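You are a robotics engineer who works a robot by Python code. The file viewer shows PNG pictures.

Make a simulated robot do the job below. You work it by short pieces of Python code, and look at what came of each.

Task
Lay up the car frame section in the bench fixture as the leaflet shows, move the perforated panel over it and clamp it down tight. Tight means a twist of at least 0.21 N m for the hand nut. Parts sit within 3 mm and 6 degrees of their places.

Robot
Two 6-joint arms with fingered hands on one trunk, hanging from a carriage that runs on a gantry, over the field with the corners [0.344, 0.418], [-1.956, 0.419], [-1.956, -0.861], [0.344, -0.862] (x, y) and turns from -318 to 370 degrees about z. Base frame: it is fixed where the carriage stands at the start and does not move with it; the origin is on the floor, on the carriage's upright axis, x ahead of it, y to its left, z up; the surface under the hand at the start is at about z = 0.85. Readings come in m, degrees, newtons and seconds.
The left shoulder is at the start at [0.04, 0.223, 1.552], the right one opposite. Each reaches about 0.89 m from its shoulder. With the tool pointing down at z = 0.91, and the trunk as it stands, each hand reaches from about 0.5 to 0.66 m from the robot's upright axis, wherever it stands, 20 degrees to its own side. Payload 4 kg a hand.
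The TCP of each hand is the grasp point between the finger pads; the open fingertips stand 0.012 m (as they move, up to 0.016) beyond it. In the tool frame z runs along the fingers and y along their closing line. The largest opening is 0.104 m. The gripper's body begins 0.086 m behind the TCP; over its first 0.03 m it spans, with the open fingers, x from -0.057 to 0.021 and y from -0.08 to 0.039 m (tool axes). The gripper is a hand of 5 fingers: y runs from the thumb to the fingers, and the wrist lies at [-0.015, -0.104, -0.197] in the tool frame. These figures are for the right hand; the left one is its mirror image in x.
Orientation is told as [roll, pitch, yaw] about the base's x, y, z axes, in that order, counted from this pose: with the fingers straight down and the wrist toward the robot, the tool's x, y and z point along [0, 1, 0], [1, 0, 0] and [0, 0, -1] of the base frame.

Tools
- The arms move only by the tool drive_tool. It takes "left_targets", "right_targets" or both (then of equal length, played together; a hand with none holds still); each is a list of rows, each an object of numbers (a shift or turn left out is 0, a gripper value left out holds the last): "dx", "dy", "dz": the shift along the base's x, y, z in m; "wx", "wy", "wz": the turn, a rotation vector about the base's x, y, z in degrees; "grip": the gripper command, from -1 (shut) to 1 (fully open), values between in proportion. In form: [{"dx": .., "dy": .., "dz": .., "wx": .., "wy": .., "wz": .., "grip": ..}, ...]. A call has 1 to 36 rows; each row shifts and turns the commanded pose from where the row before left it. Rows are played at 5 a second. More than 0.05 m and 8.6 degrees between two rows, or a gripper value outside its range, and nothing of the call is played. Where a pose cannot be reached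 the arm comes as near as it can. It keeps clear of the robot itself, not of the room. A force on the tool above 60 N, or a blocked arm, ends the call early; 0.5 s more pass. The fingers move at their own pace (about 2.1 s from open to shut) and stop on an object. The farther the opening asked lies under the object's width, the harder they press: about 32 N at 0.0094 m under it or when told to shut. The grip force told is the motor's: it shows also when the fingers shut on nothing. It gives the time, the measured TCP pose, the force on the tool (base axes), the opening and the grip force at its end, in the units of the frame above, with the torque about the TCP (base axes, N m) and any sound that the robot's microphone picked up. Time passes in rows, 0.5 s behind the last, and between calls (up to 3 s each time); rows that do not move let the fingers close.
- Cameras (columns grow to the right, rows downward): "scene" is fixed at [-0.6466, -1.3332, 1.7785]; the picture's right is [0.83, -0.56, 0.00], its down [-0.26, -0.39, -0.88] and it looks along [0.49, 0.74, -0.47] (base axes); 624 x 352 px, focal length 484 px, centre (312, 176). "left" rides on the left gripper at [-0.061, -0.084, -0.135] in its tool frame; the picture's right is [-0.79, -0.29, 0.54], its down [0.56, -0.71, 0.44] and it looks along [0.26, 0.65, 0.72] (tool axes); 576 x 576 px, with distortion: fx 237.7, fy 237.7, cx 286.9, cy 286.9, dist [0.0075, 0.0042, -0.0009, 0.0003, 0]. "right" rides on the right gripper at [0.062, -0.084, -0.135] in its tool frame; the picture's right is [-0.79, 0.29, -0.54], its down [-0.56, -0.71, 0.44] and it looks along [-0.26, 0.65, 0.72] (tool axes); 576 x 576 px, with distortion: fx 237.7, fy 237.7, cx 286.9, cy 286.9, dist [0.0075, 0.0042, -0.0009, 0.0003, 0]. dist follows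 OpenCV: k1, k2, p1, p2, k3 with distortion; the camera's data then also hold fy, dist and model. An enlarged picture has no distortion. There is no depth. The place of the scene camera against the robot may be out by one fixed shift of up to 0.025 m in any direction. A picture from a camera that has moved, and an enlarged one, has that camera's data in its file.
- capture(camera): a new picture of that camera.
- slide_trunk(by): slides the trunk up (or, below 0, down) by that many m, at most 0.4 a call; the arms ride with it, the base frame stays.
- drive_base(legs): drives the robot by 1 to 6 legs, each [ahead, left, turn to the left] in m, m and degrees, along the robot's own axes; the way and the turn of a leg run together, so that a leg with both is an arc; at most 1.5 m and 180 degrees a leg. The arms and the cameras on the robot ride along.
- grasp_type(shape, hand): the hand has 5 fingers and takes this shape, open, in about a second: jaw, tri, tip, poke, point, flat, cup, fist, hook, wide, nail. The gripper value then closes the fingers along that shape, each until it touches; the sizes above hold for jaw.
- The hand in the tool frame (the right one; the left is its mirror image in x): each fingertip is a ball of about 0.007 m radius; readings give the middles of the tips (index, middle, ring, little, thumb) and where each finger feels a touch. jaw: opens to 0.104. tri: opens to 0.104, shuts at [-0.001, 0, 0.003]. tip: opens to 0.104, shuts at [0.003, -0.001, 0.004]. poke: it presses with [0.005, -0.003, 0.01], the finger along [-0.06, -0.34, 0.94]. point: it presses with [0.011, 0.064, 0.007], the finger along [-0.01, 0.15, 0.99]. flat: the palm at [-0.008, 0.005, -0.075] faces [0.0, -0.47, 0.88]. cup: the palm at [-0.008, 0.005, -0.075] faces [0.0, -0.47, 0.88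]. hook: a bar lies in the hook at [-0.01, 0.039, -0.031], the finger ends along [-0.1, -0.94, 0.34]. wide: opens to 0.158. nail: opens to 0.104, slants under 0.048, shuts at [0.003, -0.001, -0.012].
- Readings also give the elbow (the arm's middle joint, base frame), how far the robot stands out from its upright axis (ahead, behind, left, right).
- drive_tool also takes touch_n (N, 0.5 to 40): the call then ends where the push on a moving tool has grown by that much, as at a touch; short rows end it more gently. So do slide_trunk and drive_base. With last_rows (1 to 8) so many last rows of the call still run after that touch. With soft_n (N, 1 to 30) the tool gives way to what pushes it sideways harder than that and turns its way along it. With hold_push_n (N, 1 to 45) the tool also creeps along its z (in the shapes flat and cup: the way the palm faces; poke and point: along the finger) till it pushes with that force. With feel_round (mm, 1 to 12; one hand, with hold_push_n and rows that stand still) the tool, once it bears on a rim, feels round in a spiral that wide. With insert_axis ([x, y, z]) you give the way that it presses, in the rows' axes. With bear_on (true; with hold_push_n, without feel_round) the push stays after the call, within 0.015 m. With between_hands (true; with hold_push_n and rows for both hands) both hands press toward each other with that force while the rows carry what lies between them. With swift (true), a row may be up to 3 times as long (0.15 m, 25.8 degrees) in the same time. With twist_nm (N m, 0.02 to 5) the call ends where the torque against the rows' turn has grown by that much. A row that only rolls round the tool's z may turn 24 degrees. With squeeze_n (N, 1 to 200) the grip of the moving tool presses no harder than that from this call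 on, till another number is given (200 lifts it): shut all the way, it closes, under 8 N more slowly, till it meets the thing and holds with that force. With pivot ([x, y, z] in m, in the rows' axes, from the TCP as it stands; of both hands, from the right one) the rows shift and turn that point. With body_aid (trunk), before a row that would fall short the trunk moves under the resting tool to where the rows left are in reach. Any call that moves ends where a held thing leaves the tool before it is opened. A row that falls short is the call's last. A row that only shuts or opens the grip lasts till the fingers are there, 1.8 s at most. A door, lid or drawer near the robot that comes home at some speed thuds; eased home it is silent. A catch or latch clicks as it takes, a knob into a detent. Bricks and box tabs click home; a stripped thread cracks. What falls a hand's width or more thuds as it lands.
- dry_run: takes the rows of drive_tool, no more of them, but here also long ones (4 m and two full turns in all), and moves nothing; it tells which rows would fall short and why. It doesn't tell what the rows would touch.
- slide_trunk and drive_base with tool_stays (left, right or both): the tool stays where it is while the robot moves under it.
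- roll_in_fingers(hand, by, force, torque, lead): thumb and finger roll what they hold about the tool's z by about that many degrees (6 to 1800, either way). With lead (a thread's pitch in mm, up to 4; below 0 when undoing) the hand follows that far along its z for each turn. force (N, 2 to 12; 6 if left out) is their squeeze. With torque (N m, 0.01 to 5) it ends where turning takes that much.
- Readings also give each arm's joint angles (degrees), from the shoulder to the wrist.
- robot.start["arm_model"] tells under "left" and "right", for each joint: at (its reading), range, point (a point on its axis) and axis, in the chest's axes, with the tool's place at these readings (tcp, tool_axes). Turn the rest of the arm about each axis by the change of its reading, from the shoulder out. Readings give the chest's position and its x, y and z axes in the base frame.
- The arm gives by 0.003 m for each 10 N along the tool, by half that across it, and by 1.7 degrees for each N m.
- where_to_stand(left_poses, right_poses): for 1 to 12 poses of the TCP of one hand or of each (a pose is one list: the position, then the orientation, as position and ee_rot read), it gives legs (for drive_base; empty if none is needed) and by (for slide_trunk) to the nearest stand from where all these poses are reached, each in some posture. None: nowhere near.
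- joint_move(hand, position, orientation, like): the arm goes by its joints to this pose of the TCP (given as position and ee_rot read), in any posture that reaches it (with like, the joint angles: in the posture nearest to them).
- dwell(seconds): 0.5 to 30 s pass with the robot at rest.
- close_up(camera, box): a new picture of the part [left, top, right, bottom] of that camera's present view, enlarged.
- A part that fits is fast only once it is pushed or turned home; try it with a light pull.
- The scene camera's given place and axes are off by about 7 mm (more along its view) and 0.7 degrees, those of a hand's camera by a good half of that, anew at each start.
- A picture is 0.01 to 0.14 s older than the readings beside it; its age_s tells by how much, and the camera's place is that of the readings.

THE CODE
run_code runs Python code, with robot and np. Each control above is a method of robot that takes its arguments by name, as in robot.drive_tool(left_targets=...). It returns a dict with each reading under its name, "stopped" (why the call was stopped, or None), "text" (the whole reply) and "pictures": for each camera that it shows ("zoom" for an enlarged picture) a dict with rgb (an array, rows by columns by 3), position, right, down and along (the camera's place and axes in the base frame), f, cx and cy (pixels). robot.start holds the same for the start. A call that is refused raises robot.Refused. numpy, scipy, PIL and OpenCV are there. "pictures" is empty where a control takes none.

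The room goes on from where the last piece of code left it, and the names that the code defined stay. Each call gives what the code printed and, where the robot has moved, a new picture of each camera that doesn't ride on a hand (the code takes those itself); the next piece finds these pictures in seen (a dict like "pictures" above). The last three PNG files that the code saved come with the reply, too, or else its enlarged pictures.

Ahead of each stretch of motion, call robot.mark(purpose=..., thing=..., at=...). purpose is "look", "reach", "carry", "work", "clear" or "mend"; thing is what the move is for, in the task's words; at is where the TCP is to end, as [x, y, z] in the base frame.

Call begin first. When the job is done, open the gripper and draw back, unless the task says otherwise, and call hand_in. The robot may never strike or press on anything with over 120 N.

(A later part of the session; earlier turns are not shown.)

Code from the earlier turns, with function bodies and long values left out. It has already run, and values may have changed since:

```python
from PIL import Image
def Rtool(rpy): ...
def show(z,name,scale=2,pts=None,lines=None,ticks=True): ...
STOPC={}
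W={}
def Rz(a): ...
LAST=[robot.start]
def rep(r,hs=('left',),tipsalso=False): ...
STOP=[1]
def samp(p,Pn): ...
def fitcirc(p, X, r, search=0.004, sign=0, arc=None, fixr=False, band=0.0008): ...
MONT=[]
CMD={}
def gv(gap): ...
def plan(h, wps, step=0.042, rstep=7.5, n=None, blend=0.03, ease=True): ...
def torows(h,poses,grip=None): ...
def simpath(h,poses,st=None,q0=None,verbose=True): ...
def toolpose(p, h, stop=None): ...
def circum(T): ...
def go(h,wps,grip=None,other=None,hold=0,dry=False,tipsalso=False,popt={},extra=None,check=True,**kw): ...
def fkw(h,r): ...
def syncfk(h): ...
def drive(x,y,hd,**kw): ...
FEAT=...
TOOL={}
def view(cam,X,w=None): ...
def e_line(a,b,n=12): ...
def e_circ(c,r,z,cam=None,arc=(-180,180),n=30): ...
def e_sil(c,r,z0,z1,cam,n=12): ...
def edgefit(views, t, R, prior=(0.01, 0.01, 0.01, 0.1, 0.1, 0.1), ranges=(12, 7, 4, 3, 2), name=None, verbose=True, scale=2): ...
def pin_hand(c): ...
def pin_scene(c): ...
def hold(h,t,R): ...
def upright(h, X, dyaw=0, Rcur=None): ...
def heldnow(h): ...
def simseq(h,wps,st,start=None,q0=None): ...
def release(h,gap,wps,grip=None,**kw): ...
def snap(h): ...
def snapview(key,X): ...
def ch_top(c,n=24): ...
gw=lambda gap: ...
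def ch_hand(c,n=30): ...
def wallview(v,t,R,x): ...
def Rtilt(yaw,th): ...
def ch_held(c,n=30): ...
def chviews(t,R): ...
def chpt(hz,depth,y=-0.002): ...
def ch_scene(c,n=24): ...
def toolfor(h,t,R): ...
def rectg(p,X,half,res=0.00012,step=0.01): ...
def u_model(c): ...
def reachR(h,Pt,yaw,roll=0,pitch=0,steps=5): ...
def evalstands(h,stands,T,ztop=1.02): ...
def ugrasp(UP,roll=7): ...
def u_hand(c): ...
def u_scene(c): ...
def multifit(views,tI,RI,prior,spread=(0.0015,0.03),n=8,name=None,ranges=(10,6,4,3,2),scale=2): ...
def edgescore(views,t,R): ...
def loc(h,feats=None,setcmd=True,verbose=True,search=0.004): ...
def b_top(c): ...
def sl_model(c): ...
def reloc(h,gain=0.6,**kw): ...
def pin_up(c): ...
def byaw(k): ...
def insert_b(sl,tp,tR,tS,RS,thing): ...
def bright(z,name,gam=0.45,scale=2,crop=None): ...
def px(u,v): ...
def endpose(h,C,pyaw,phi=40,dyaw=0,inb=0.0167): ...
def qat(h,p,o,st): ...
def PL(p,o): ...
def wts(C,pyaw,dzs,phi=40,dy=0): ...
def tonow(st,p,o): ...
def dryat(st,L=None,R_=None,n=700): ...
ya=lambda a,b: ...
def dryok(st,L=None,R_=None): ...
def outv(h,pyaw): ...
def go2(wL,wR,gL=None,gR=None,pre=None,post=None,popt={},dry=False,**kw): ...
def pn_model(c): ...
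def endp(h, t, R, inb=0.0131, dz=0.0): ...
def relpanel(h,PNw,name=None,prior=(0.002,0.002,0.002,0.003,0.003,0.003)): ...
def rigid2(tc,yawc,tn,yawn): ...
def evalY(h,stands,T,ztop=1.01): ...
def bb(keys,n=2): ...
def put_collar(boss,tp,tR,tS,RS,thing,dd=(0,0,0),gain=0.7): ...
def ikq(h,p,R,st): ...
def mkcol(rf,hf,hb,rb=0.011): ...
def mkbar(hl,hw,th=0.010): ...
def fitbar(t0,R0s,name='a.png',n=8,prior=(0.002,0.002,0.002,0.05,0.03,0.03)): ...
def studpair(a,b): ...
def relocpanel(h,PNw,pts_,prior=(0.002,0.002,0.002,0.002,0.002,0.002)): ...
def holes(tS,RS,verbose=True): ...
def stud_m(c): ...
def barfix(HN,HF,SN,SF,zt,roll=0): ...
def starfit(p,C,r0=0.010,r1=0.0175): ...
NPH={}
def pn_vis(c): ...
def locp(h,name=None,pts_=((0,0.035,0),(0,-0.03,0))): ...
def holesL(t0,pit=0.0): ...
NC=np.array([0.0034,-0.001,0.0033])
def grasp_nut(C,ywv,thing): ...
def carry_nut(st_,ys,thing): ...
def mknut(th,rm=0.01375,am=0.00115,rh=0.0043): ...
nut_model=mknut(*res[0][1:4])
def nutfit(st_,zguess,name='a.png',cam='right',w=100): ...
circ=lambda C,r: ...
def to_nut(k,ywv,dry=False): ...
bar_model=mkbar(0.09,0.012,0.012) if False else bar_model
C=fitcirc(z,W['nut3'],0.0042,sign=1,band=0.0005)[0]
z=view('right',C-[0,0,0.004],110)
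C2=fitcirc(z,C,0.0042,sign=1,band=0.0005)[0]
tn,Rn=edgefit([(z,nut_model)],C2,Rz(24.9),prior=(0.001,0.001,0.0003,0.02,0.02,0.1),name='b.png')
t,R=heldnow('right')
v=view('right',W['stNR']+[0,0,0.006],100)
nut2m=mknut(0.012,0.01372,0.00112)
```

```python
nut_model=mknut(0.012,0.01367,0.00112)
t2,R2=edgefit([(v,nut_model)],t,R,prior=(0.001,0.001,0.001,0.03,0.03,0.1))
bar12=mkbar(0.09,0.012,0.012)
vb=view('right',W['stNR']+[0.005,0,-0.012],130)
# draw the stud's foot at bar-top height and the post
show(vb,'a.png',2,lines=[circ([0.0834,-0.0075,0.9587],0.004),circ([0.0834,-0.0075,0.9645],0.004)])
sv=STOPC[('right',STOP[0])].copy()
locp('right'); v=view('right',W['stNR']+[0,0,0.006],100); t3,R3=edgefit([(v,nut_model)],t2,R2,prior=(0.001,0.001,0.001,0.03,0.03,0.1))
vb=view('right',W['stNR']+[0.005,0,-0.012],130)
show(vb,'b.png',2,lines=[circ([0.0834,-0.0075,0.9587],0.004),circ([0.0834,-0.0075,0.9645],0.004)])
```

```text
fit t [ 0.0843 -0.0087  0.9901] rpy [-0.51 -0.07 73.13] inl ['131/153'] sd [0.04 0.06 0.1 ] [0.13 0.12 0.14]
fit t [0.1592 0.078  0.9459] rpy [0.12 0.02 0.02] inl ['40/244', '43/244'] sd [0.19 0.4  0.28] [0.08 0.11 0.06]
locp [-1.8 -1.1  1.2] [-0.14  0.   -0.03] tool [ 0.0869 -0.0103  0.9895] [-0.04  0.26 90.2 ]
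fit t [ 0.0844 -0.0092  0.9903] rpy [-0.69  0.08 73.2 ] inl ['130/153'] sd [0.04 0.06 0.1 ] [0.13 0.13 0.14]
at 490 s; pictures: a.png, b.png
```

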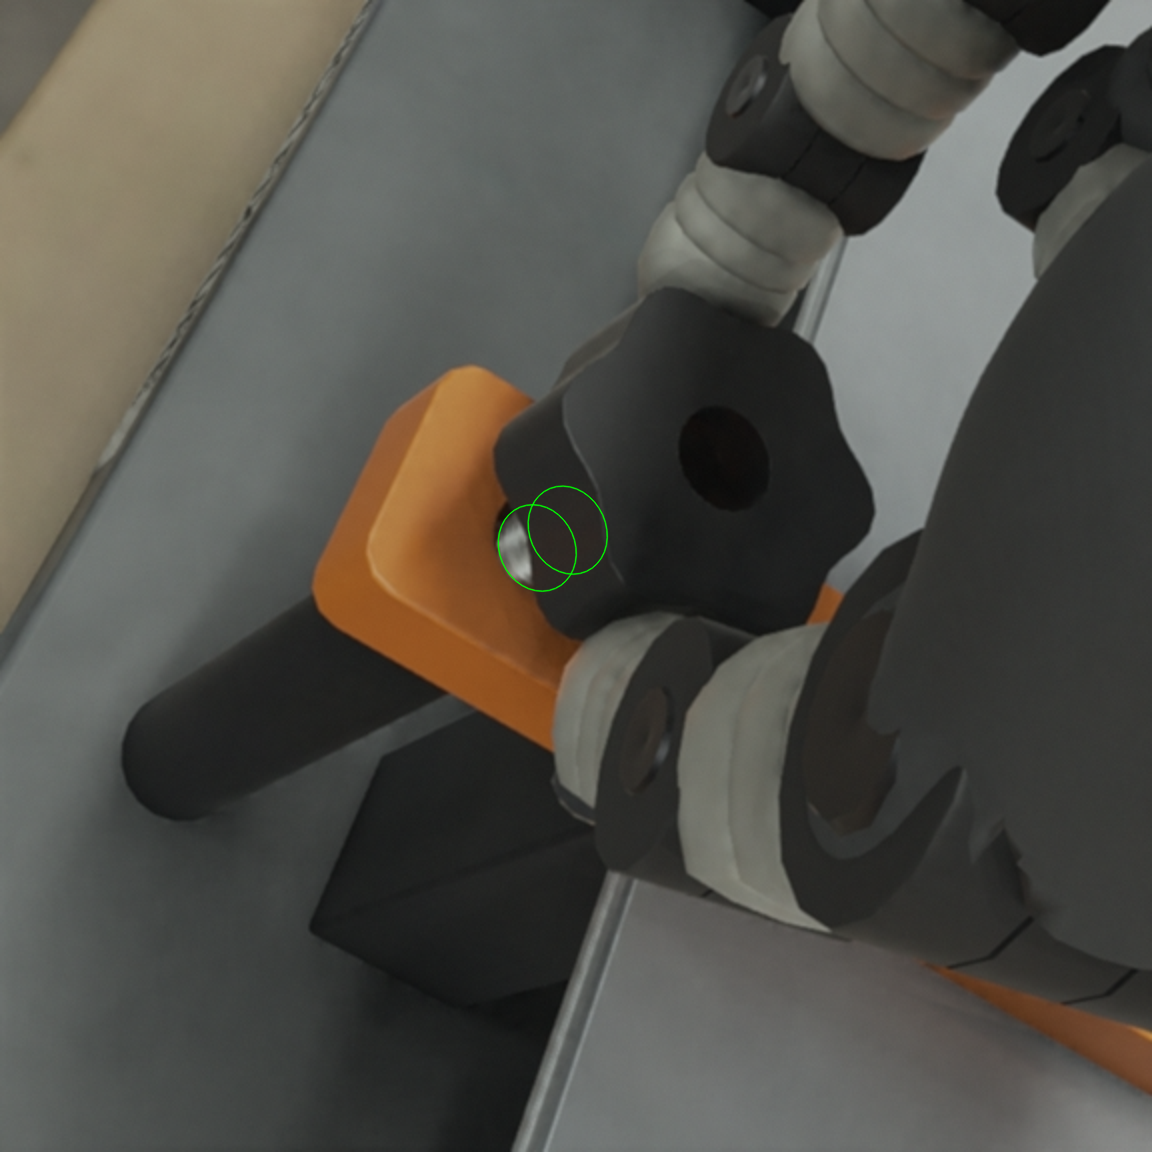

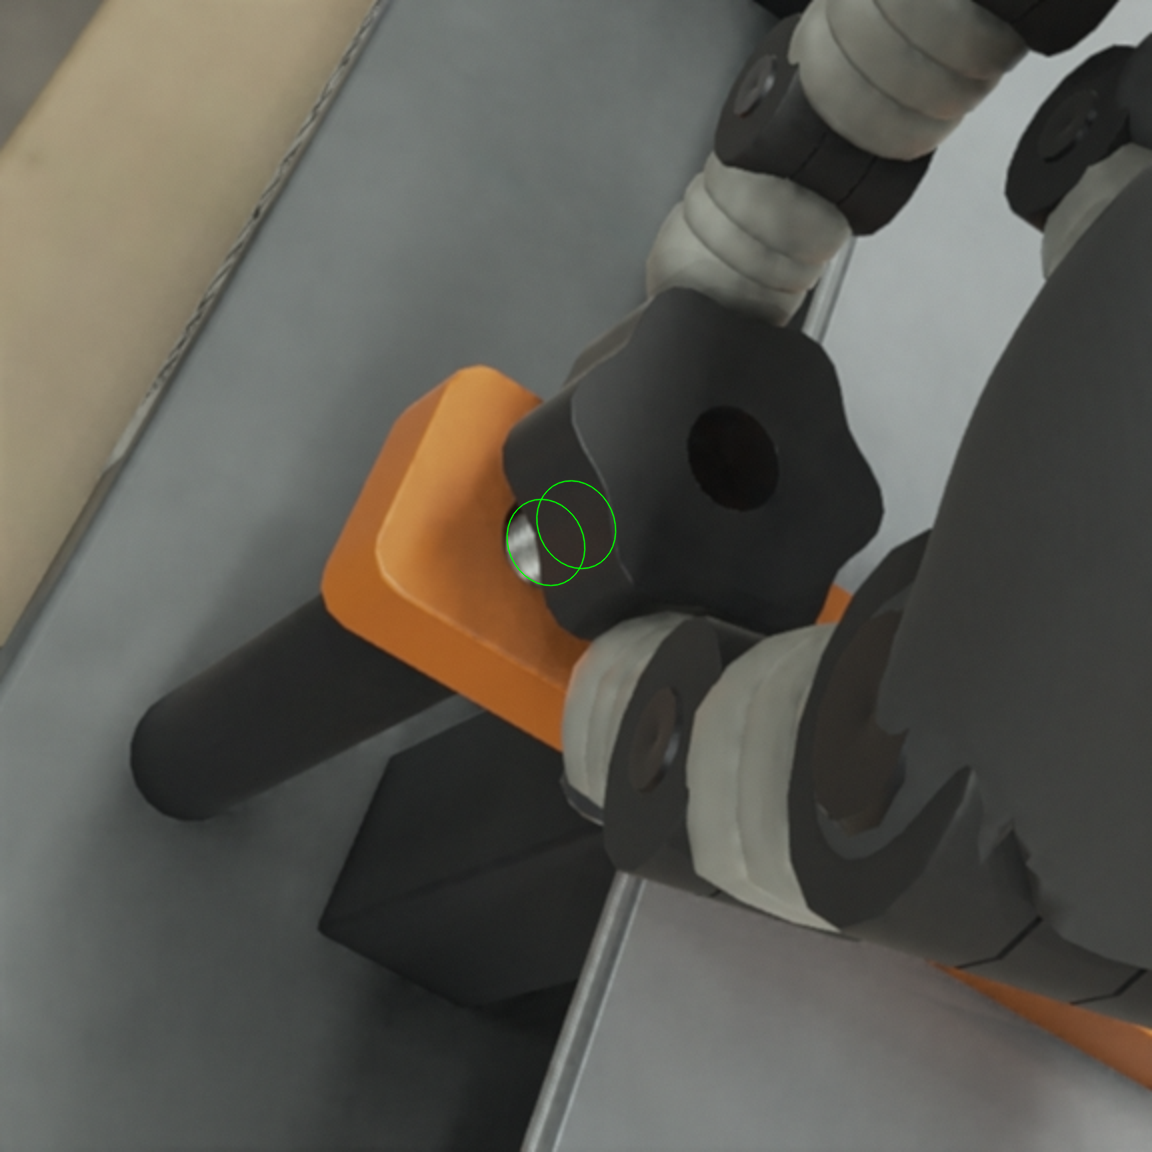

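```python
def enter_nut(st_,dxy,down=0.012):
    c,Rc=CMD['right']; p1=c+[dxy[0],dxy[1],-0.002]; p2=c+[dxy[0],dxy[1],-down]
    robot.mark(purpose='carry',thing='hand nut',at=(p1+[0,0,-0.007]).tolist())
    r=go('right',[(p1,Rc),(p2,Rc)],popt=dict(step=0.0016,blend=0.001,ease=False),touch_n=2.5,tipsalso=True)
    FEAT.pop(st_,None)
    tp,tR=loc('right',setcmd=False); MONT.clear()
    t,R=heldnow('right'); print('held now',t,R[:,2])
    v=view('right',W[st_]+[0,0,0.006],100)
    return edgefit([(v,nut_model)],t,R,prior=(0.001,0.001,0.001,0.03,0.03,0.1),name='a.png')
t2,R2=enter_nut('stNR',(-0.0008,0.0014))
```

```text
sim right: margin 32.0 sv 108 err 0.0 ymax -0.037 dq 0 q [-11.  25. 110.  42. -64. -29.]
t 492.3 stopped: stopped in row 8 (right hand): the force on the tool changed by as much as was asked; the commanded pose now lies on the row's line, as far along as the tool got | base [-0.411, -0.161, 55.6] chest z 1.4894
  right [0.087, -0.007, 0.9784] [-0.2, 0.1, 90.0] F [0.4, -1.1, 0.0] T [0.01, 0.03, 0.01] gap 0.0273 grip 5.3
   tips [[0.0073, 0.0193, 0.0036], [-0.0099, -0.0035, -0.0566], [-0.0273, -0.0053, -0.0642], [-0.0434, -0.0076, -0.0702], [-0.0004, -0.0197, 0.0032]] q [-10.8, 25.2, 0.0, 110.7, 41.5, -64.8, -28.3]
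  extra {'right_touch': [[0.0063, 0.0136, 0.0035], None, None, None, [0.0, -0.0147, 0.0014]], "right joints allow a turn about the tool's z of": [160.0, -80.0], 'stopped in row 8 (right hand)': "the force on the tool changed by as much as was asked; the commanded pose now lies on the row's line, as far along as the tool got"}
loc right [('scFR', 0.2), ('scNR', 0.2)] 
  corr [-1.1 -0.6 -0.2] [-0.02  0.03 -0.09] tool [ 0.0856 -0.0077  0.9801] [ 0.01  0.19 89.97] -cmd [-1.1 -1.2  1.6] [ 0.21  0.08 -0.05]
held now [ 0.0821 -0.0074  0.9818] [-0.0005  0.0019  1.    ]
fit t [ 0.0835 -0.0074  0.9814] rpy [-0.21 -0.31 71.75] inl ['130/153'] sd [0.04 0.06 0.09] [0.13 0.12 0.14]
at 492 s; pictures: scene, a.png
```

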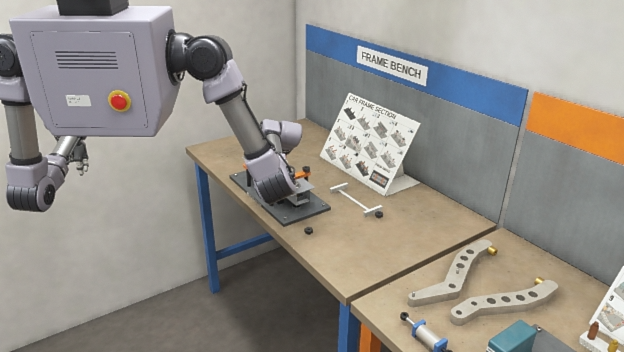

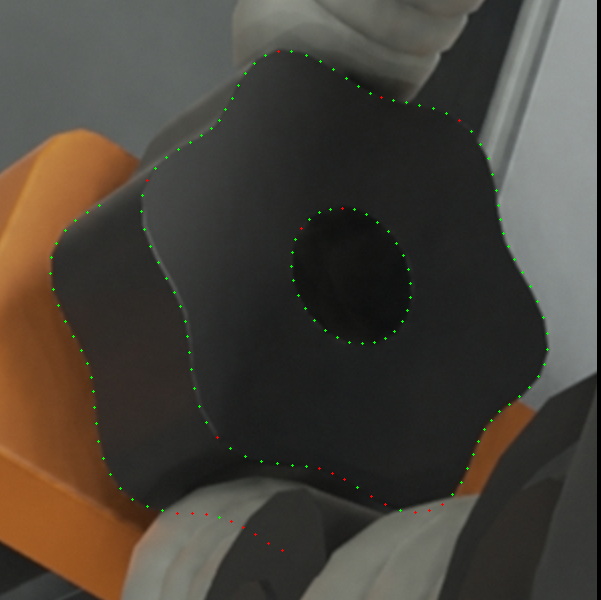

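```python
def spin(st_,zg,by=1440,torque=0.08,**kw):
    robot.mark(purpose='work',thing='hand nut',at=[W[st_][0],W[st_][1],zg-0.001])
    r=robot.roll_in_fingers(hand='right',by=by,lead=1.25,torque=torque,**kw)
    rep(r,('right',),True); STOP[0]+=1; syncfk('right')
    tp,tR=loc('right',setcmd=False); MONT.clear()
    X,t,R=nutfit(st_,zg); print('nut in tool',tR.T@(X-tp))
    return r,X,t,R
r,X,t,R=spin('stNR',0.978)
```

```text
t 559.1 stopped: None | base [-0.411, -0.161, 55.6] chest z 1.4894
  right [0.084, -0.0077, 0.9756] [1.0, -0.8, -50.8] F [-0.1, -0.6, -0.9] T [0.03, -0.01, 0.01] gap 0.0373 grip 0.0
   tips [[0.008, 0.0249, 0.0047], [-0.0105, -0.0036, -0.0473], [-0.0266, -0.0077, -0.0563], [-0.042, -0.0094, -0.062], [-0.0004, -0.0271, 0.0027]] q [6.7, -8.6, 0.0, 84.7, -45.5, -100.8, 103.4]
  extra {'left_mean force': [0.08, -0.02, -0.26], 'right_mean force': [0.04, -0.39, 0.43], 'fingers rolled': 1040.0, 'strokes': 7}
loc right [('nut4', 0.1)] 
  corr [-0.4 -0.4  0.2] [-0.02  0.   -0.03] tool [ 0.0832 -0.0079  0.9757] [  1.12  -0.88 -50.63] -cmd [-0.2 -0.9  0.3] [ 0.1  -0.05  0.12]
hole ray meets the stud axis at [ 0.0832 -0.0072  0.9789] miss mm 0.5686105078575442
fit t [ 0.0833 -0.0085  0.9771] rpy [-0.27  0.16 50.44] inl ['123/153'] sd [0.01 0.07 0.09] [0.14 0.14 0.13]
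nut in tool [ 0.0005 -0.0006 -0.0032]
at 559 s; pictures: scene, a.png
```

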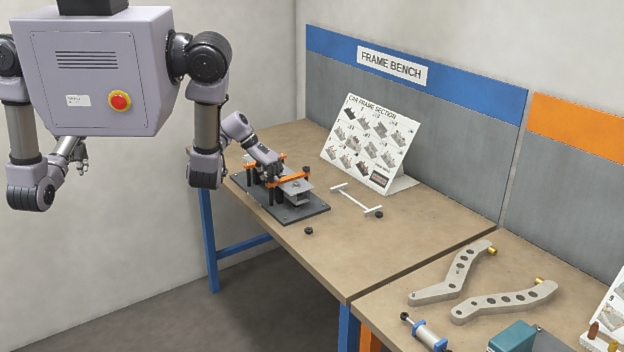

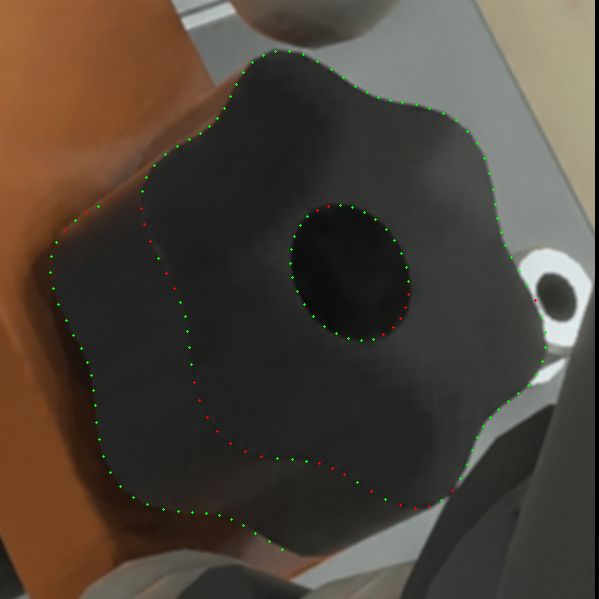

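```python
r,X,t,R=spin('stNR',0.9755,by=720)
vs=view('scene',W['stNR']-[0,0,0.006],40); show(vs,'b.png',2)
```

```text
t 615.8 stopped: the twist at the wrist rose to the torque asked for | base [-0.411, -0.161, 55.6] chest z 1.4894
  right [0.082, -0.0064, 0.9731] [0.2, -0.9, 85.2] F [0.2, -0.3, 0.0] T [-0.02, -0.01, 0.0] gap 0.0336 grip 0.1
   tips [[0.0071, 0.0221, 0.0039], [-0.0098, -0.0028, -0.0475], [-0.0252, -0.007, -0.055], [-0.0421, -0.0087, -0.0621], [-0.0002, -0.0242, 0.0028]] q [-12.5, 23.2, 0.0, 111.1, 37.5, -61.8, -24.0]
  extra {'left_mean force': [-0.1, 0.15, 0.01], 'right_mean force': [-1.05, 0.12, 0.09], 'fingers rolled': 404.0, 'strokes': 7}
loc right [('scFR', 0.2), ('scNR', 0.2)] 
  corr [-1.2 -0.8  0.2] [-0.02  0.01 -0.09] tool [ 0.0805 -0.0073  0.9737] [ 0.2  -0.87 85.03] -cmd [-1.3 -1.3  1. ] [ 0.03  0.04 -0.1 ]
hole ray meets the stud axis at [ 0.0837 -0.0071  0.9755] miss mm 0.03786336284998415
fit t [ 0.0834 -0.0076  0.9761] rpy [0.35 0.16 5.17] inl ['102/153'] sd [0.06 0.08 0.13] [0.15 0.15 0.15]
nut in tool [-0.0032  0.0005 -0.0017]
at 616 s; pictures: scene, a.png, b.png
```

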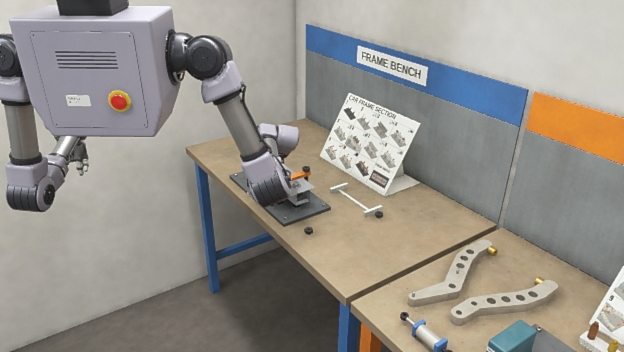

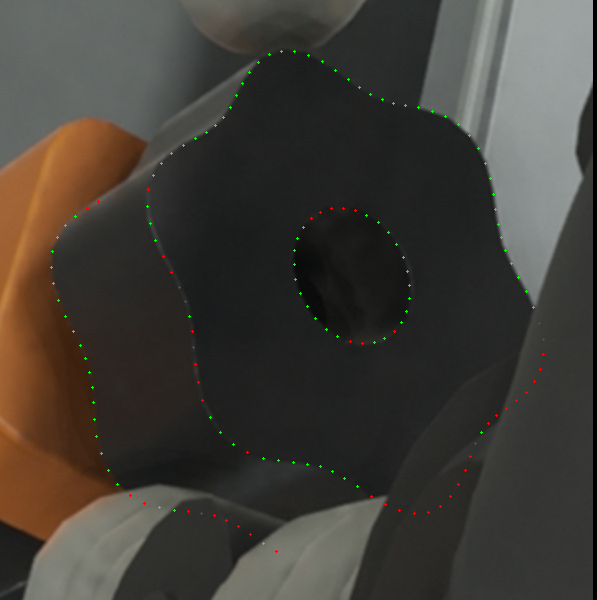

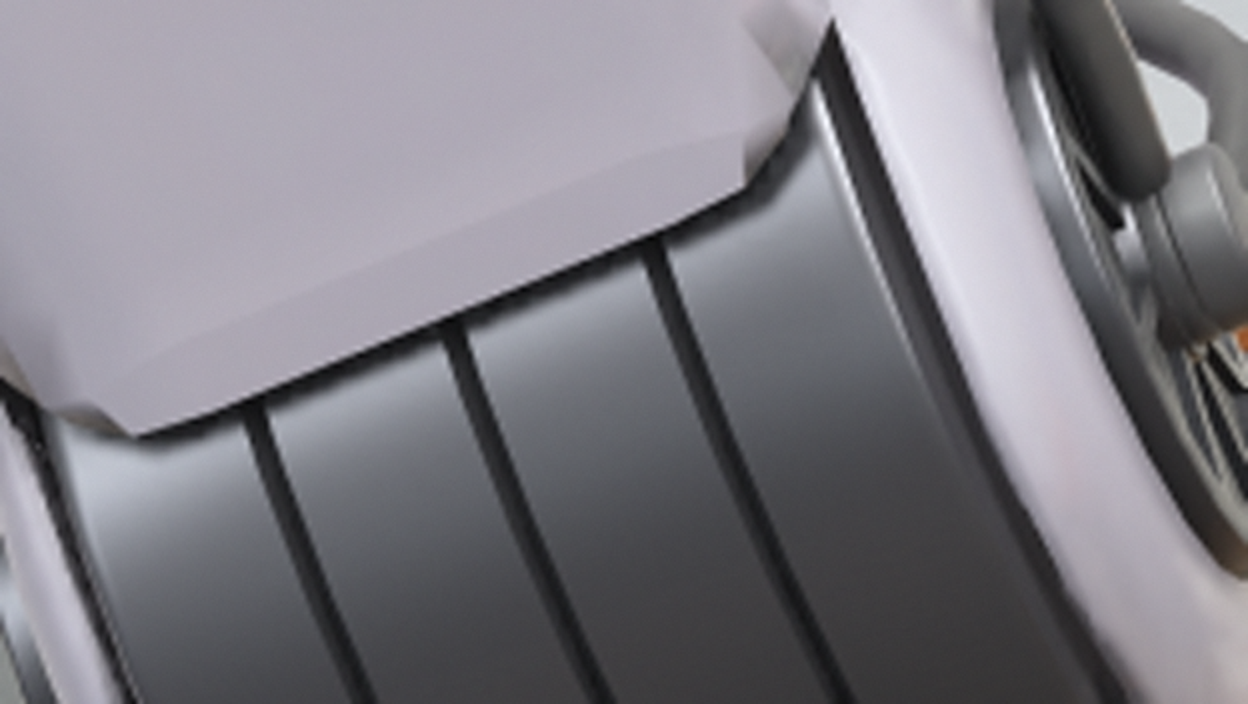

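```python
def grip_nut(X,ywv,sq=20,pre=[]):
    Rg=Rtool([0,0,ywv-10]); g=np.array([X[0],X[1],X[2]-0.006])-Rg@NC
    robot.mark(purpose='reach',thing='hand nut',at=g.tolist())
    r=go('right',pre+[(g,Rg)],grip=gv(0.038),popt=dict(step=0.012 if pre else 0.005,blend=0.004),extra=[dict(grip=gv(0.010)),{}],squeeze_n=sq,tipsalso=True)
    return r
def torque_on_nut(r,X):
    F=np.array(r.get('right_mean force',r['right_force'])); T=np.array(r['right_wrist_torque']); p=np.array(r['right_position'])
    return T[2]+np.cross(p-X,F)[2]
def turn_nut(X,deg,twist,step=2.5):
    c,Rc=CMD['right']; P=c+Rc@NC; n=int(round(deg/step)); poses=[]
    for i in range(1,n+1):
        Q=Rz(-i*step); poses.append((P+Q@(c-P)-[0,0,1.25e-3*i*step/360],Q@Rc))
    rows=torows('right',poses); simpath('right',poses); txt=robot.dry_run(right_targets=rows)['text']
    assert 'every row is in reach' in txt, txt
    robot.mark(purpose='work',thing='hand nut',at=poses[len(poses)//3][0].tolist())
    r=robot.drive_tool(right_targets=rows,twist_nm=twist); rep(r,('right',),True); STOP[0]+=1; syncfk('right')
    print('twist about the nut',torque_on_nut(r,X)); return r
XN=np.array([0.0836,-0.0072,0.9757])
c0=CMD['right']; tp,tR=TOOL['right']; CMD['right']=[c0[0]+0.8*(tp-c0[0]),c0[1]]
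r=grip_nut(XN,95.2)
tp,tR=loc('right',setcmd=False); MONT.clear(); X,t,R=nutfit('stNR',0.9755); print('nut in tool',tR.T@(X-tp), 'twist',torque_on_nut(r,XN))
```

```text
sim right: margin 32.9 sv 111 err 0.0 ymax -0.037 dq 1 q [-11.  23. 110.  38. -63. -24.]
t 618.7 stopped: None | base [-0.411, -0.161, 55.6] chest z 1.4893
  right [0.0888, -0.0057, 0.9731] [0.0, -0.2, 85.1] F [-1.0, -1.6, 0.0] T [-0.01, -0.04, 0.0] gap 0.0237 grip 20.1
   tips [[0.0069, 0.017, 0.004], [-0.0101, -0.0028, -0.0574], [-0.0264, -0.0058, -0.0643], [-0.0422, -0.0085, -0.0693], [-0.0021, -0.0191, 0.0023]] q [-11.5, 23.5, 0.0, 110.1, 37.6, -62.6, -24.1]
  extra {'left_mean force': [-0.13, 0.02, -0.06], 'right_mean force': [-0.24, -1.02, 0.02], 'right_touch': [[0.0072, 0.0139, 0.0034], None, None, None, [0.0005, -0.0154, 0.0016]], "right joints allow a turn about the tool's z of": [160.0, -80.0]}
  fk-cmd mm [ 0.5  0.4 -1.5]
loc right [('scFR', 0.3), ('scNR', 0.3), ('stNL', 0.1)] 
  corr [-1.3 -1.   1. ] [-0.04 -0.03 -0.15] tool [ 0.0868 -0.0074  0.9734] [ 0.07 -0.15 85.02] -cmd [-0.3 -0.9  0.4] [ 0.07 -0.15 -0.18]
hole ray meets the stud axis at [ 0.0838 -0.0071  0.9755] miss mm 0.028089157345964864
fit t [ 0.0834 -0.0076  0.9761] rpy [ 0.41 -0.25  4.93] inl ['120/154'] sd [0.05 0.06 0.1 ] [0.14 0.12 0.14]
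nut in tool [ 0.0031  0.     -0.0021] twist -0.00494400000000001
at 619 s; pictures: scene, a.png
```

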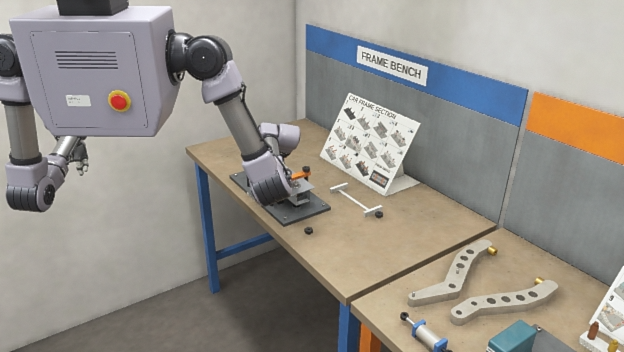

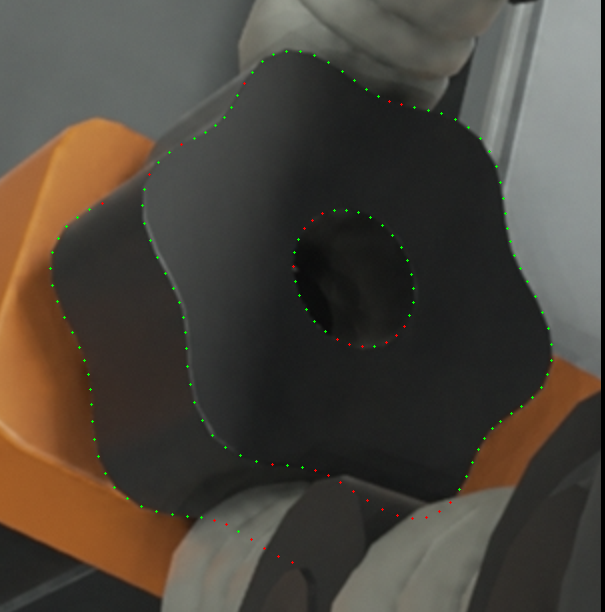

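```python
r=turn_nut(XN,85,0.30)
tp,tR=loc('right',setcmd=False); MONT.clear(); X,t,R=nutfit('stNR',0.9755); print('nut in tool',tR.T@(X-tp))
```

```text
sim right: margin 5.4 sv 113 err 0.0 ymax 0.057 dq 3 q [ -7.  -6. 102. -36. -73.  58.]
t 625.3 stopped: stopped in row 21 (right hand): the torque grew by the amount asked; the commanded pose is now the measured one | base [-0.411, -0.161, 55.6] chest z 1.4894
  right [0.086, -0.0083, 0.9717] [0.0, 0.1, 34.8] F [-0.7, -1.6, -0.1] T [0.03, -0.01, 0.24] gap 0.0221 grip 20.2
   tips [[0.0065, 0.0157, 0.0031], [-0.0097, -0.0019, -0.0593], [-0.0268, -0.004, -0.0662], [-0.0433, -0.0066, -0.0707], [-0.001, -0.0189, 0.002]] q [-12.6, 3.8, 0.0, 109.4, -11.0, -62.7, 24.7]
  extra {'right_touch': [[0.0061, 0.0128, 0.0026], None, None, None, [0.0, -0.0136, 0.0022]], "right joints allow a turn about the tool's z of": [110.0, -140.0], 'stopped in row 21 (right hand)': 'the torque grew by the amount asked; the commanded pose is now the measured one'}
twist about the nut 0.23539
loc right [('scNL', 0.5), ('stNL', 0.6), ('nut1', 0.1)] 
  corr [-2.9  0.8  1.4] [-0.04 -0.03 -0.01] tool [ 0.0852 -0.0091  0.974 ] [-0.01  0.19 34.93] -cmd [-1.  -0.7  1.8] [0.04 0.1  0.04]
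hole ray meets the stud axis at [ 0.0837 -0.0074  0.9758] miss mm 0.29779037976759065
fit t [ 0.0833 -0.0074  0.9764] rpy [ 0.06 -0.3  47.07] inl ['124/153'] sd [0.07 0.01 0.1 ] [0.14 0.09 0.13]
nut in tool [ 0.0022 -0.0002 -0.0018]
at 625 s; pictures: scene, a.png
```

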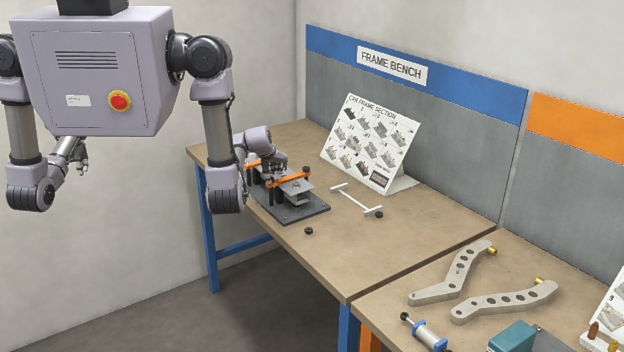

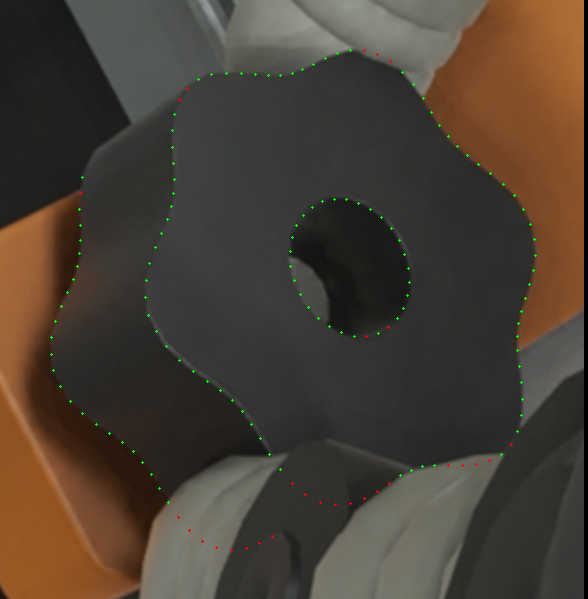

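```python
ts=[]
for i in range(3):
    r=robot.dwell(seconds=0.5); ts.append(torque_on_nut(r,XN)); print(r['right_wrist_torque'],r['right_mean force'],r['right_ee_rot'],r['right_grip_force'])
print(np.round(ts,3)); LAST[0]=r
print([k for k in r if 'torque' in k or 'sound' in k or 'hear' in k])
```

```text
[0.04, -0.02, 0.3] [-0.8, -2.54, 0.18] [0.0, 0.2, 34.8] 20.1
[0.01, 0.01, 0.24] [-1.73, -2.78, 0.02] [0.0, 0.2, 34.8] 20.5
[0.04, 0.02, 0.24] [-1.43, -2.83, -0.2] [0.0, 0.1, 34.8] 20.2
[0.293 0.231 0.231]
['left_wrist_torque', 'right_wrist_torque']
at 627 s; pictures: scene
```

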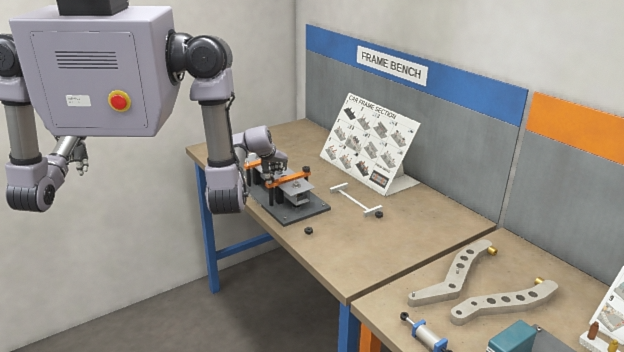

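```python
def turn_nut(X,deg,twist,step=2.5,**kw):
    c,Rc=CMD['right']; P=c+Rc@NC; n=int(round(deg/step)); poses=[]
    for i in range(1,n+1):
        Q=Rz(-i*step); poses.append((P+Q@(c-P)-[0,0,0.5e-3*i*step/360],Q@Rc))
    rows=torows('right',poses); simpath('right',poses); txt=robot.dry_run(right_targets=rows)['text']
    assert 'every row is in reach' in txt, txt
    for q in rows: q['grip']=-1.0
    robot.mark(purpose='work',thing='hand nut',at=poses[len(poses)//3][0].tolist())
    r=robot.drive_tool(right_targets=rows,twist_nm=twist,**kw); rep(r,('right',),True); STOP[0]+=1; syncfk('right')
    print('twist about the nut',torque_on_nut(r,X)); return r
r=turn_nut(XN,30,0.12,step=2,squeeze_n=30)
tp,tR=loc('right',setcmd=False); MONT.clear(); X,t,R=nutfit('stNR',0.9755); print('nut in tool',tR.T@(X-tp))
```

```text
sim right: margin 6.2 sv 125 err 0.0 ymax 0.051 dq 2 q [ -8.  -5. 103. -34. -71.  53.]
t 628.3 stopped: stopped in row 4 (right hand): the torque grew by the amount asked; the commanded pose is now the measured one | base [-0.4109, -0.161, 55.6] chest z 1.4894
  right [0.0853, -0.0067, 0.9711] [-0.1, 0.0, 29.5] F [-0.9, -0.6, 0.1] T [-0.03, -0.02, 0.32] gap 0.0206 grip 29.6
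   tips [[0.0065, 0.0157, 0.0031], [-0.0097, -0.0019, -0.0593], [-0.0266, -0.0041, -0.0651], [-0.0433, -0.0066, -0.0707], [-0.0038, -0.0182, 0.0021]] q [-12.1, 1.6, 0.0, 108.4, -16.1, -63.5, 29.9]
  extra {'right_touch': [[0.0054, 0.0117, 0.0028], None, None, None, [-0.0021, -0.0148, 0.0026]], "right joints allow a turn about the tool's z of": [100.0, -140.0], 'stopped in row 4 (right hand)': 'the torque grew by the amount asked; the commanded pose is now the measured one'}
twist about the nut 0.31943
loc right [('scNL', 0.2), ('stNL', 0.3), ('stFL', 0.3), ('nut1', 0.1)] 
  corr [-2.   0.2  1.5] [ 0.03  0.02 -0.06] tool [ 0.0845 -0.0084  0.9737] [-0.12  0.   29.5 ] -cmd [-0.6 -0.9  1.8] [-0.01  0.   -0.  ]
hole ray meets the stud axis at [ 0.0837 -0.0075  0.9757] miss mm 0.3870769388256458
fit t [ 0.0832 -0.0074  0.9763] rpy [-0.2  -0.19 46.92] inl ['124/153'] sd [0.07 0.01 0.09] [0.13 0.09 0.12]
nut in tool [ 0.0011 -0.0002 -0.0021]
at 628 s; pictures: scene, a.png
```

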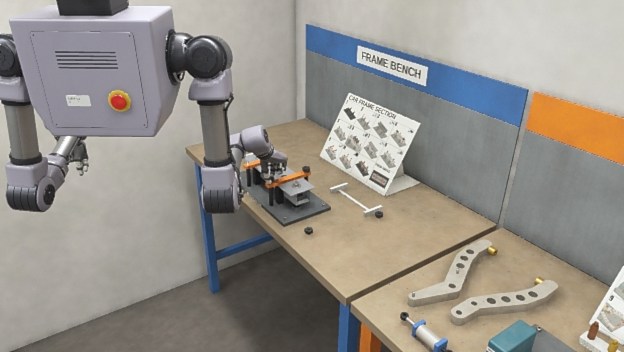

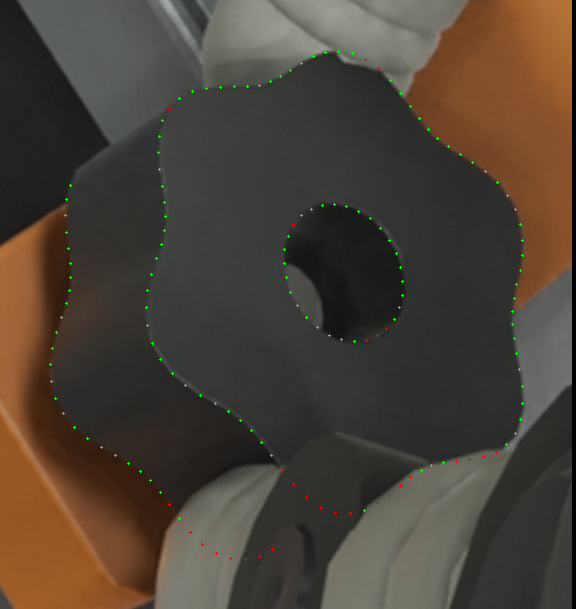

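```python
def simturn(st_,yaw,deg=60,z=0.973):
    c,Rc=CMD['right']; P=np.array([W[st_][0],W[st_][1],z])
    Rg=Rtool([0,0,yaw]); g=P-Rg@NC*[1,1,0]
    poses=plan('right',[(c+[0,0,0.026],Rc),(g+[0,0,0.026],Rg),(g,Rg)])
    n0=len(poses)
    for a in range(5,deg+1,5):
        Q=Rz(-a); poses.append((P+Q@(g-P),Q@Rg))
    simpath('right',poses); print(yaw,n0,robot.dry_run(right_targets=torows('right',poses))['text'][:200])
for y in (28.8,88.8): simturn('stFR',y)
```

```text
sim right: margin 12.9 sv 123 err 0.0 ymax 0.110 dq 7 q [ 16.   9.  73. -29. -85.  86.]
28.8 6 every row is in reach
right fingertips at the last pose, as now bent (base frame): [[0.251, -0.014, 0.97], [0.226, -0.019, 1.032], [0.216, -0.033, 1.038], [0.205, -0.045, 1.044], [0.216, -0.006, 0.971
sim right: margin 12.9 sv 101 err 0.0 ymax 0.014 dq 11 q [  2.  21.  90.   2. -59.  32.]
88.8 11 every row is in reach
right fingertips at the last pose, as now bent (base frame): [[0.247, 0.003, 0.97], [0.24, -0.021, 1.032], [0.246, -0.037, 1.038], [0.251, -0.052, 1.044], [0.223, -0.023, 0.971]]
at 628 s; pictures: scene
```

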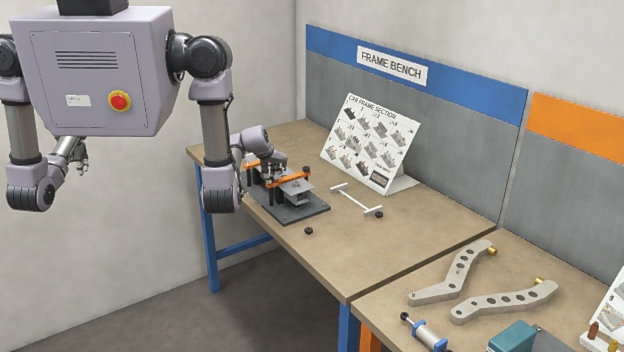

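```python
def hop_to(st_,yaw,zh=0.996,lift=0.028):
    c,Rc=CMD['right']; Rg=Rtool([0,0,yaw]); g=np.array([W[st_][0]+0.0003,W[st_][1]+0.0003,zh])-Rg@NC*[1,1,0]
    robot.mark(purpose='reach',thing='hand nut',at=g.tolist())
    return release('right',0.040,[(c+[0,0,lift],Rc),(g+[0,0,0.005],Rg),(g,Rg)],popt=dict(blend=0.008))
r=hop_to('stFR',28.8)
tp,tR=reloc('right'); X,t,R=nutfit('stFR',0.9752)
```

```text
sim right: margin 12.6 sv 123 err 0.0 ymax 0.014 dq 6 q [  2.  22.  94.   4. -63.  32.]
t 631.8 stopped: None | base [-0.411, -0.161, 55.6] chest z 1.4894
  right [0.2378, -0.0117, 0.9952] [-0.1, -0.1, 28.5] F [-0.1, 0.3, -0.8] T [-0.01, -0.01, 0.03] gap 0.0404 grip 0.1
  extra {"right joints allow a turn about the tool's z of": [140.0, -140.0]}
loc right [] 
  corr [0. 0. 0.] [0. 0. 0.] tool [ 0.2373 -0.0115  0.9969] [ 0.01  0.06 28.44] -cmd [ 1.  -1.7  0.9] [ 0.01  0.06 -0.36]
hole ray meets the stud axis at [ 0.2338 -0.007   0.9776] miss mm 0.2228147808817928
fit t [ 0.2346 -0.007   0.9764] rpy [-0.06 -0.23 14.2 ] inl ['145/153'] sd [0.06 0.01 0.1 ] [0.13 0.1  0.12]
at 632 s; pictures: scene, a.png
```

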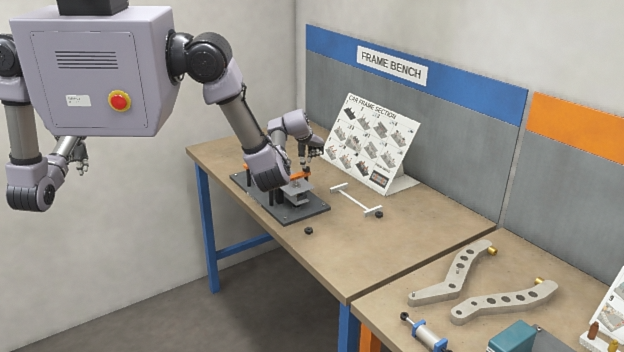

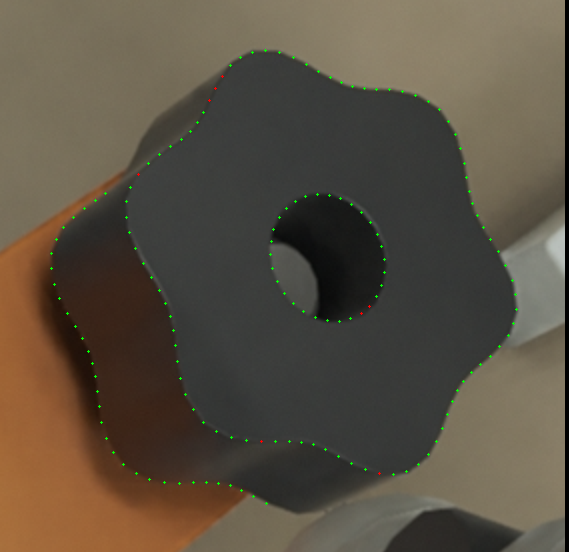

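```python
tF=t.copy()
r0=robot.capture(camera='right')['pictures']['right']; Image.fromarray(r0['rgb']).save('b.png')
def nutphase(cam,st_,zg=0.9755,name='c.png',w=None,scale=2):
    v=view(cam,W[st_]*[1,1,0]+[0,0,zg-0.004],w or (30 if cam=='scene' else 96))
    X=fitcirc(v,np.array([W[st_][0]+0.0003,W[st_][1]+0.0004,zg]),0.0043,search=0.004,sign=1,band=0.0006)[0]
    an=np.radians(np.arange(0,360,3.)); sc=[]; D=np.c_[np.cos(an),np.sin(an),0*an]
    for ph in range(0,60,2):
        rr=0.01367+0.00112*np.cos(6*(an-np.radians(ph)))
        sc.append(np.sqrt(np.linalg.norm(samp(v,X+D*(rr+0.0004)[:,None])-samp(v,X+D*(rr-0.0004)[:,None]),axis=1)).mean())
    return edgefit([(v,nut_model)],X,Rz(2*int(np.argmax(sc))),prior=(0.001,0.001,0.001,0.003,0.003,0.1),name=name,ranges=(5,4,3,2),scale=scale)
try: nutphase('scene','stNR')
except Exception as e: print(e)
try: nutphase('right','stNR',name='a.png')
except Exception as e: print(e)
```

```text
fit t [ 0.0794 -0.0036  0.9752] rpy [ 0.02 -0.01  2.46] inl ['9/153'] sd [0.42 0.78 0.48] [0.17 0.17 3.74]
fit t [ 0.0817 -0.0079  0.9753] rpy [ 0.06  0.   33.91] inl ['4/21'] sd [0.26 0.36 0.96] [0.16 0.16 2.99]
at 632 s; pictures: b.png, c.png, a.png
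```

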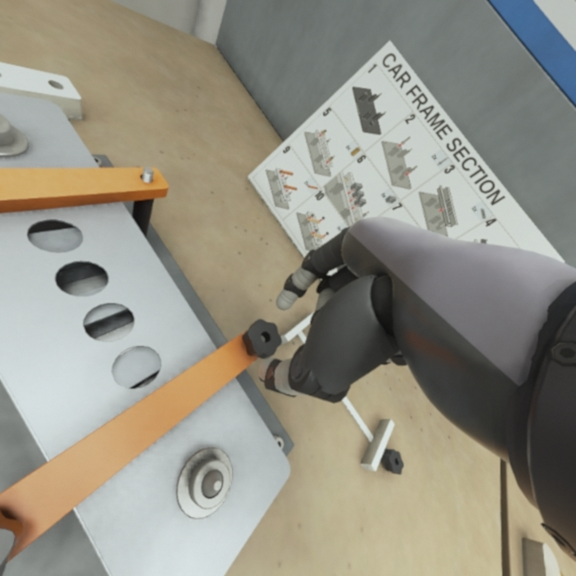

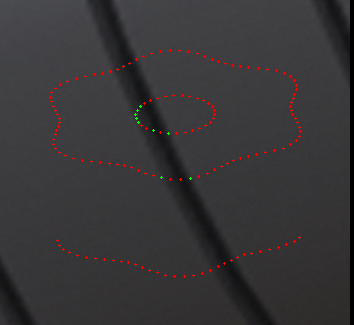

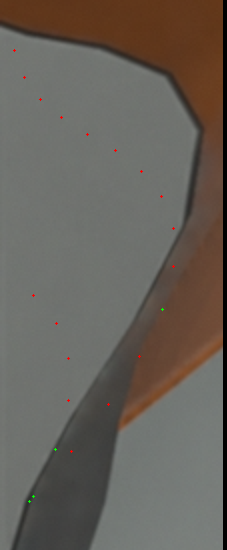

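```python
XF=np.array([tF[0],tF[1],tF[2]])
r=grip_nut(XF,44.2,sq=30,pre=[(CMD['right'][0]+[0,0,-0.008],Rtool([0,0,33]))])
tp,tR=loc('right',setcmd=False); MONT.clear(); X,t,R=nutfit('stFR',0.9755,name='b.png'); print('nut in tool',tR.T@(t-tp), 'twist',torque_on_nut(r,XF))
off=tR.T@(t-tp)
if abs(off[0]-0.0034)<0.002 and r['right_grip_force']>20:
    r=turn_nut(XF,70,0.35)
    tp,tR=loc('right',setcmd=False); MONT.clear(); X,t,R=nutfit('stFR',0.9755); print('nut in tool',tR.T@(t-tp))
```

```text
sim right: margin 33.3 sv 135 err 0.0 ymax 0.006 dq 3 q [  2.  22.  90.   7. -58.  26.]
t 634.4 stopped: None | base [-0.411, -0.161, 55.6] chest z 1.4894
  right [0.2368, -0.0082, 0.9728] [0.1, 0.0, 33.9] F [-3.1, 1.4, 0.4] T [0.03, -0.03, -0.09] gap 0.0165 grip 26.2
   tips [[0.0072, 0.0162, 0.004], [-0.0106, -0.0031, -0.0539], [-0.0269, -0.0073, -0.0614], [-0.0422, -0.0104, -0.0673], [-0.0034, -0.0181, 0.0023]] q [1.6, 22.1, 0.0, 90.1, 6.7, -57.6, 26.2]
  extra {'left_mean force': [0.07, 0.0, 0.04], 'right_mean force': [-1.02, 1.77, 0.17], 'right_touch': [[0.0058, 0.0116, 0.004], None, None, None, [-0.0038, -0.0137, 0.003]], "right joints allow a turn about the tool's z of": [140.0, -120.0]}
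  fk-cmd mm [-1.   0.7 -1.5]
loc right [('stFL', 0.1), ('nut4', 0.1)] 
  corr [-1.6  0.8  1.2] [0.02 0.01 0.01] tool [ 0.2349 -0.0093  0.9738] [ 0.17 -0.04 33.81] -cmd [-2.4 -0.   0.1] [ 0.17 -0.04 -0.39]
hole ray meets the stud axis at [ 0.2337 -0.0079  0.9755] miss mm 0.742391015615278
fit t [ 0.2331 -0.0079  0.9763] rpy [-0.09 -0.23 21.44] inl ['126/153'] sd [0.07 0.01 0.09] [0.13 0.09 0.13]
nut in tool [ 0.0022 -0.0007 -0.0025] twist -0.08724123886050048
sim right: margin 19.4 sv 124 err 0.0 ymax 0.118 dq 3 q [ 17.   8.  71. -29. -88.  90.]
t 641.5 stopped: stopped in row 24 (right hand): the torque grew by the amount asked; the commanded pose is now the measured one | base [-0.411, -0.161, 55.6] chest z 1.4894
  right [0.2342, -0.0123, 0.9726] [0.0, -0.3, -18.8] F [0.1, -1.0, -0.2] T [-0.03, 0.0, 0.26] gap 0.0164 grip 30.5
   tips [[0.0072, 0.0138, 0.0031], [-0.0096, -0.0034, -0.0578], [-0.027, -0.004, -0.0664], [-0.0431, -0.0068, -0.0705], [-0.0002, -0.0169, 0.0018]] q [11.6, 10.0, 0.0, 77.9, -26.2, -79.2, 76.0]
  extra {'right_touch': [[0.0063, 0.0122, 0.0026], None, None, None, [0.0012, -0.0153, 0.0021]], "right joints allow a turn about the tool's z of": [90.0, -170.0], 'stopped in row 24 (right hand)': 'the torque grew by the amount asked; the commanded pose is now the measured one'}
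twist about the nut 0.2608852301554772
loc right [('scNR', 0.4), ('nut1', 0.4)] 
  corr [-0.5  1.3 -0.4] [-0.   -0.   -0.08] tool [ 0.2333 -0.0116  0.9739] [  0.08  -0.22 -18.86] -cmd [-0.   0.   1.6] [ 0.09  0.06 -0.06]
hole ray meets the stud axis at [ 0.2333 -0.0075  0.9761] miss mm 0.5247958225619421
fit t [ 0.2334 -0.0075  0.976 ] rpy [ 0.03  0.13 38.94] inl ['105/153'] sd [0.05 0.06 0.11] [0.12 0.17 0.15]
nut in tool [ 0.004  -0.0012 -0.0022]
at 641 s; pictures: scene, b.png, a.png
```

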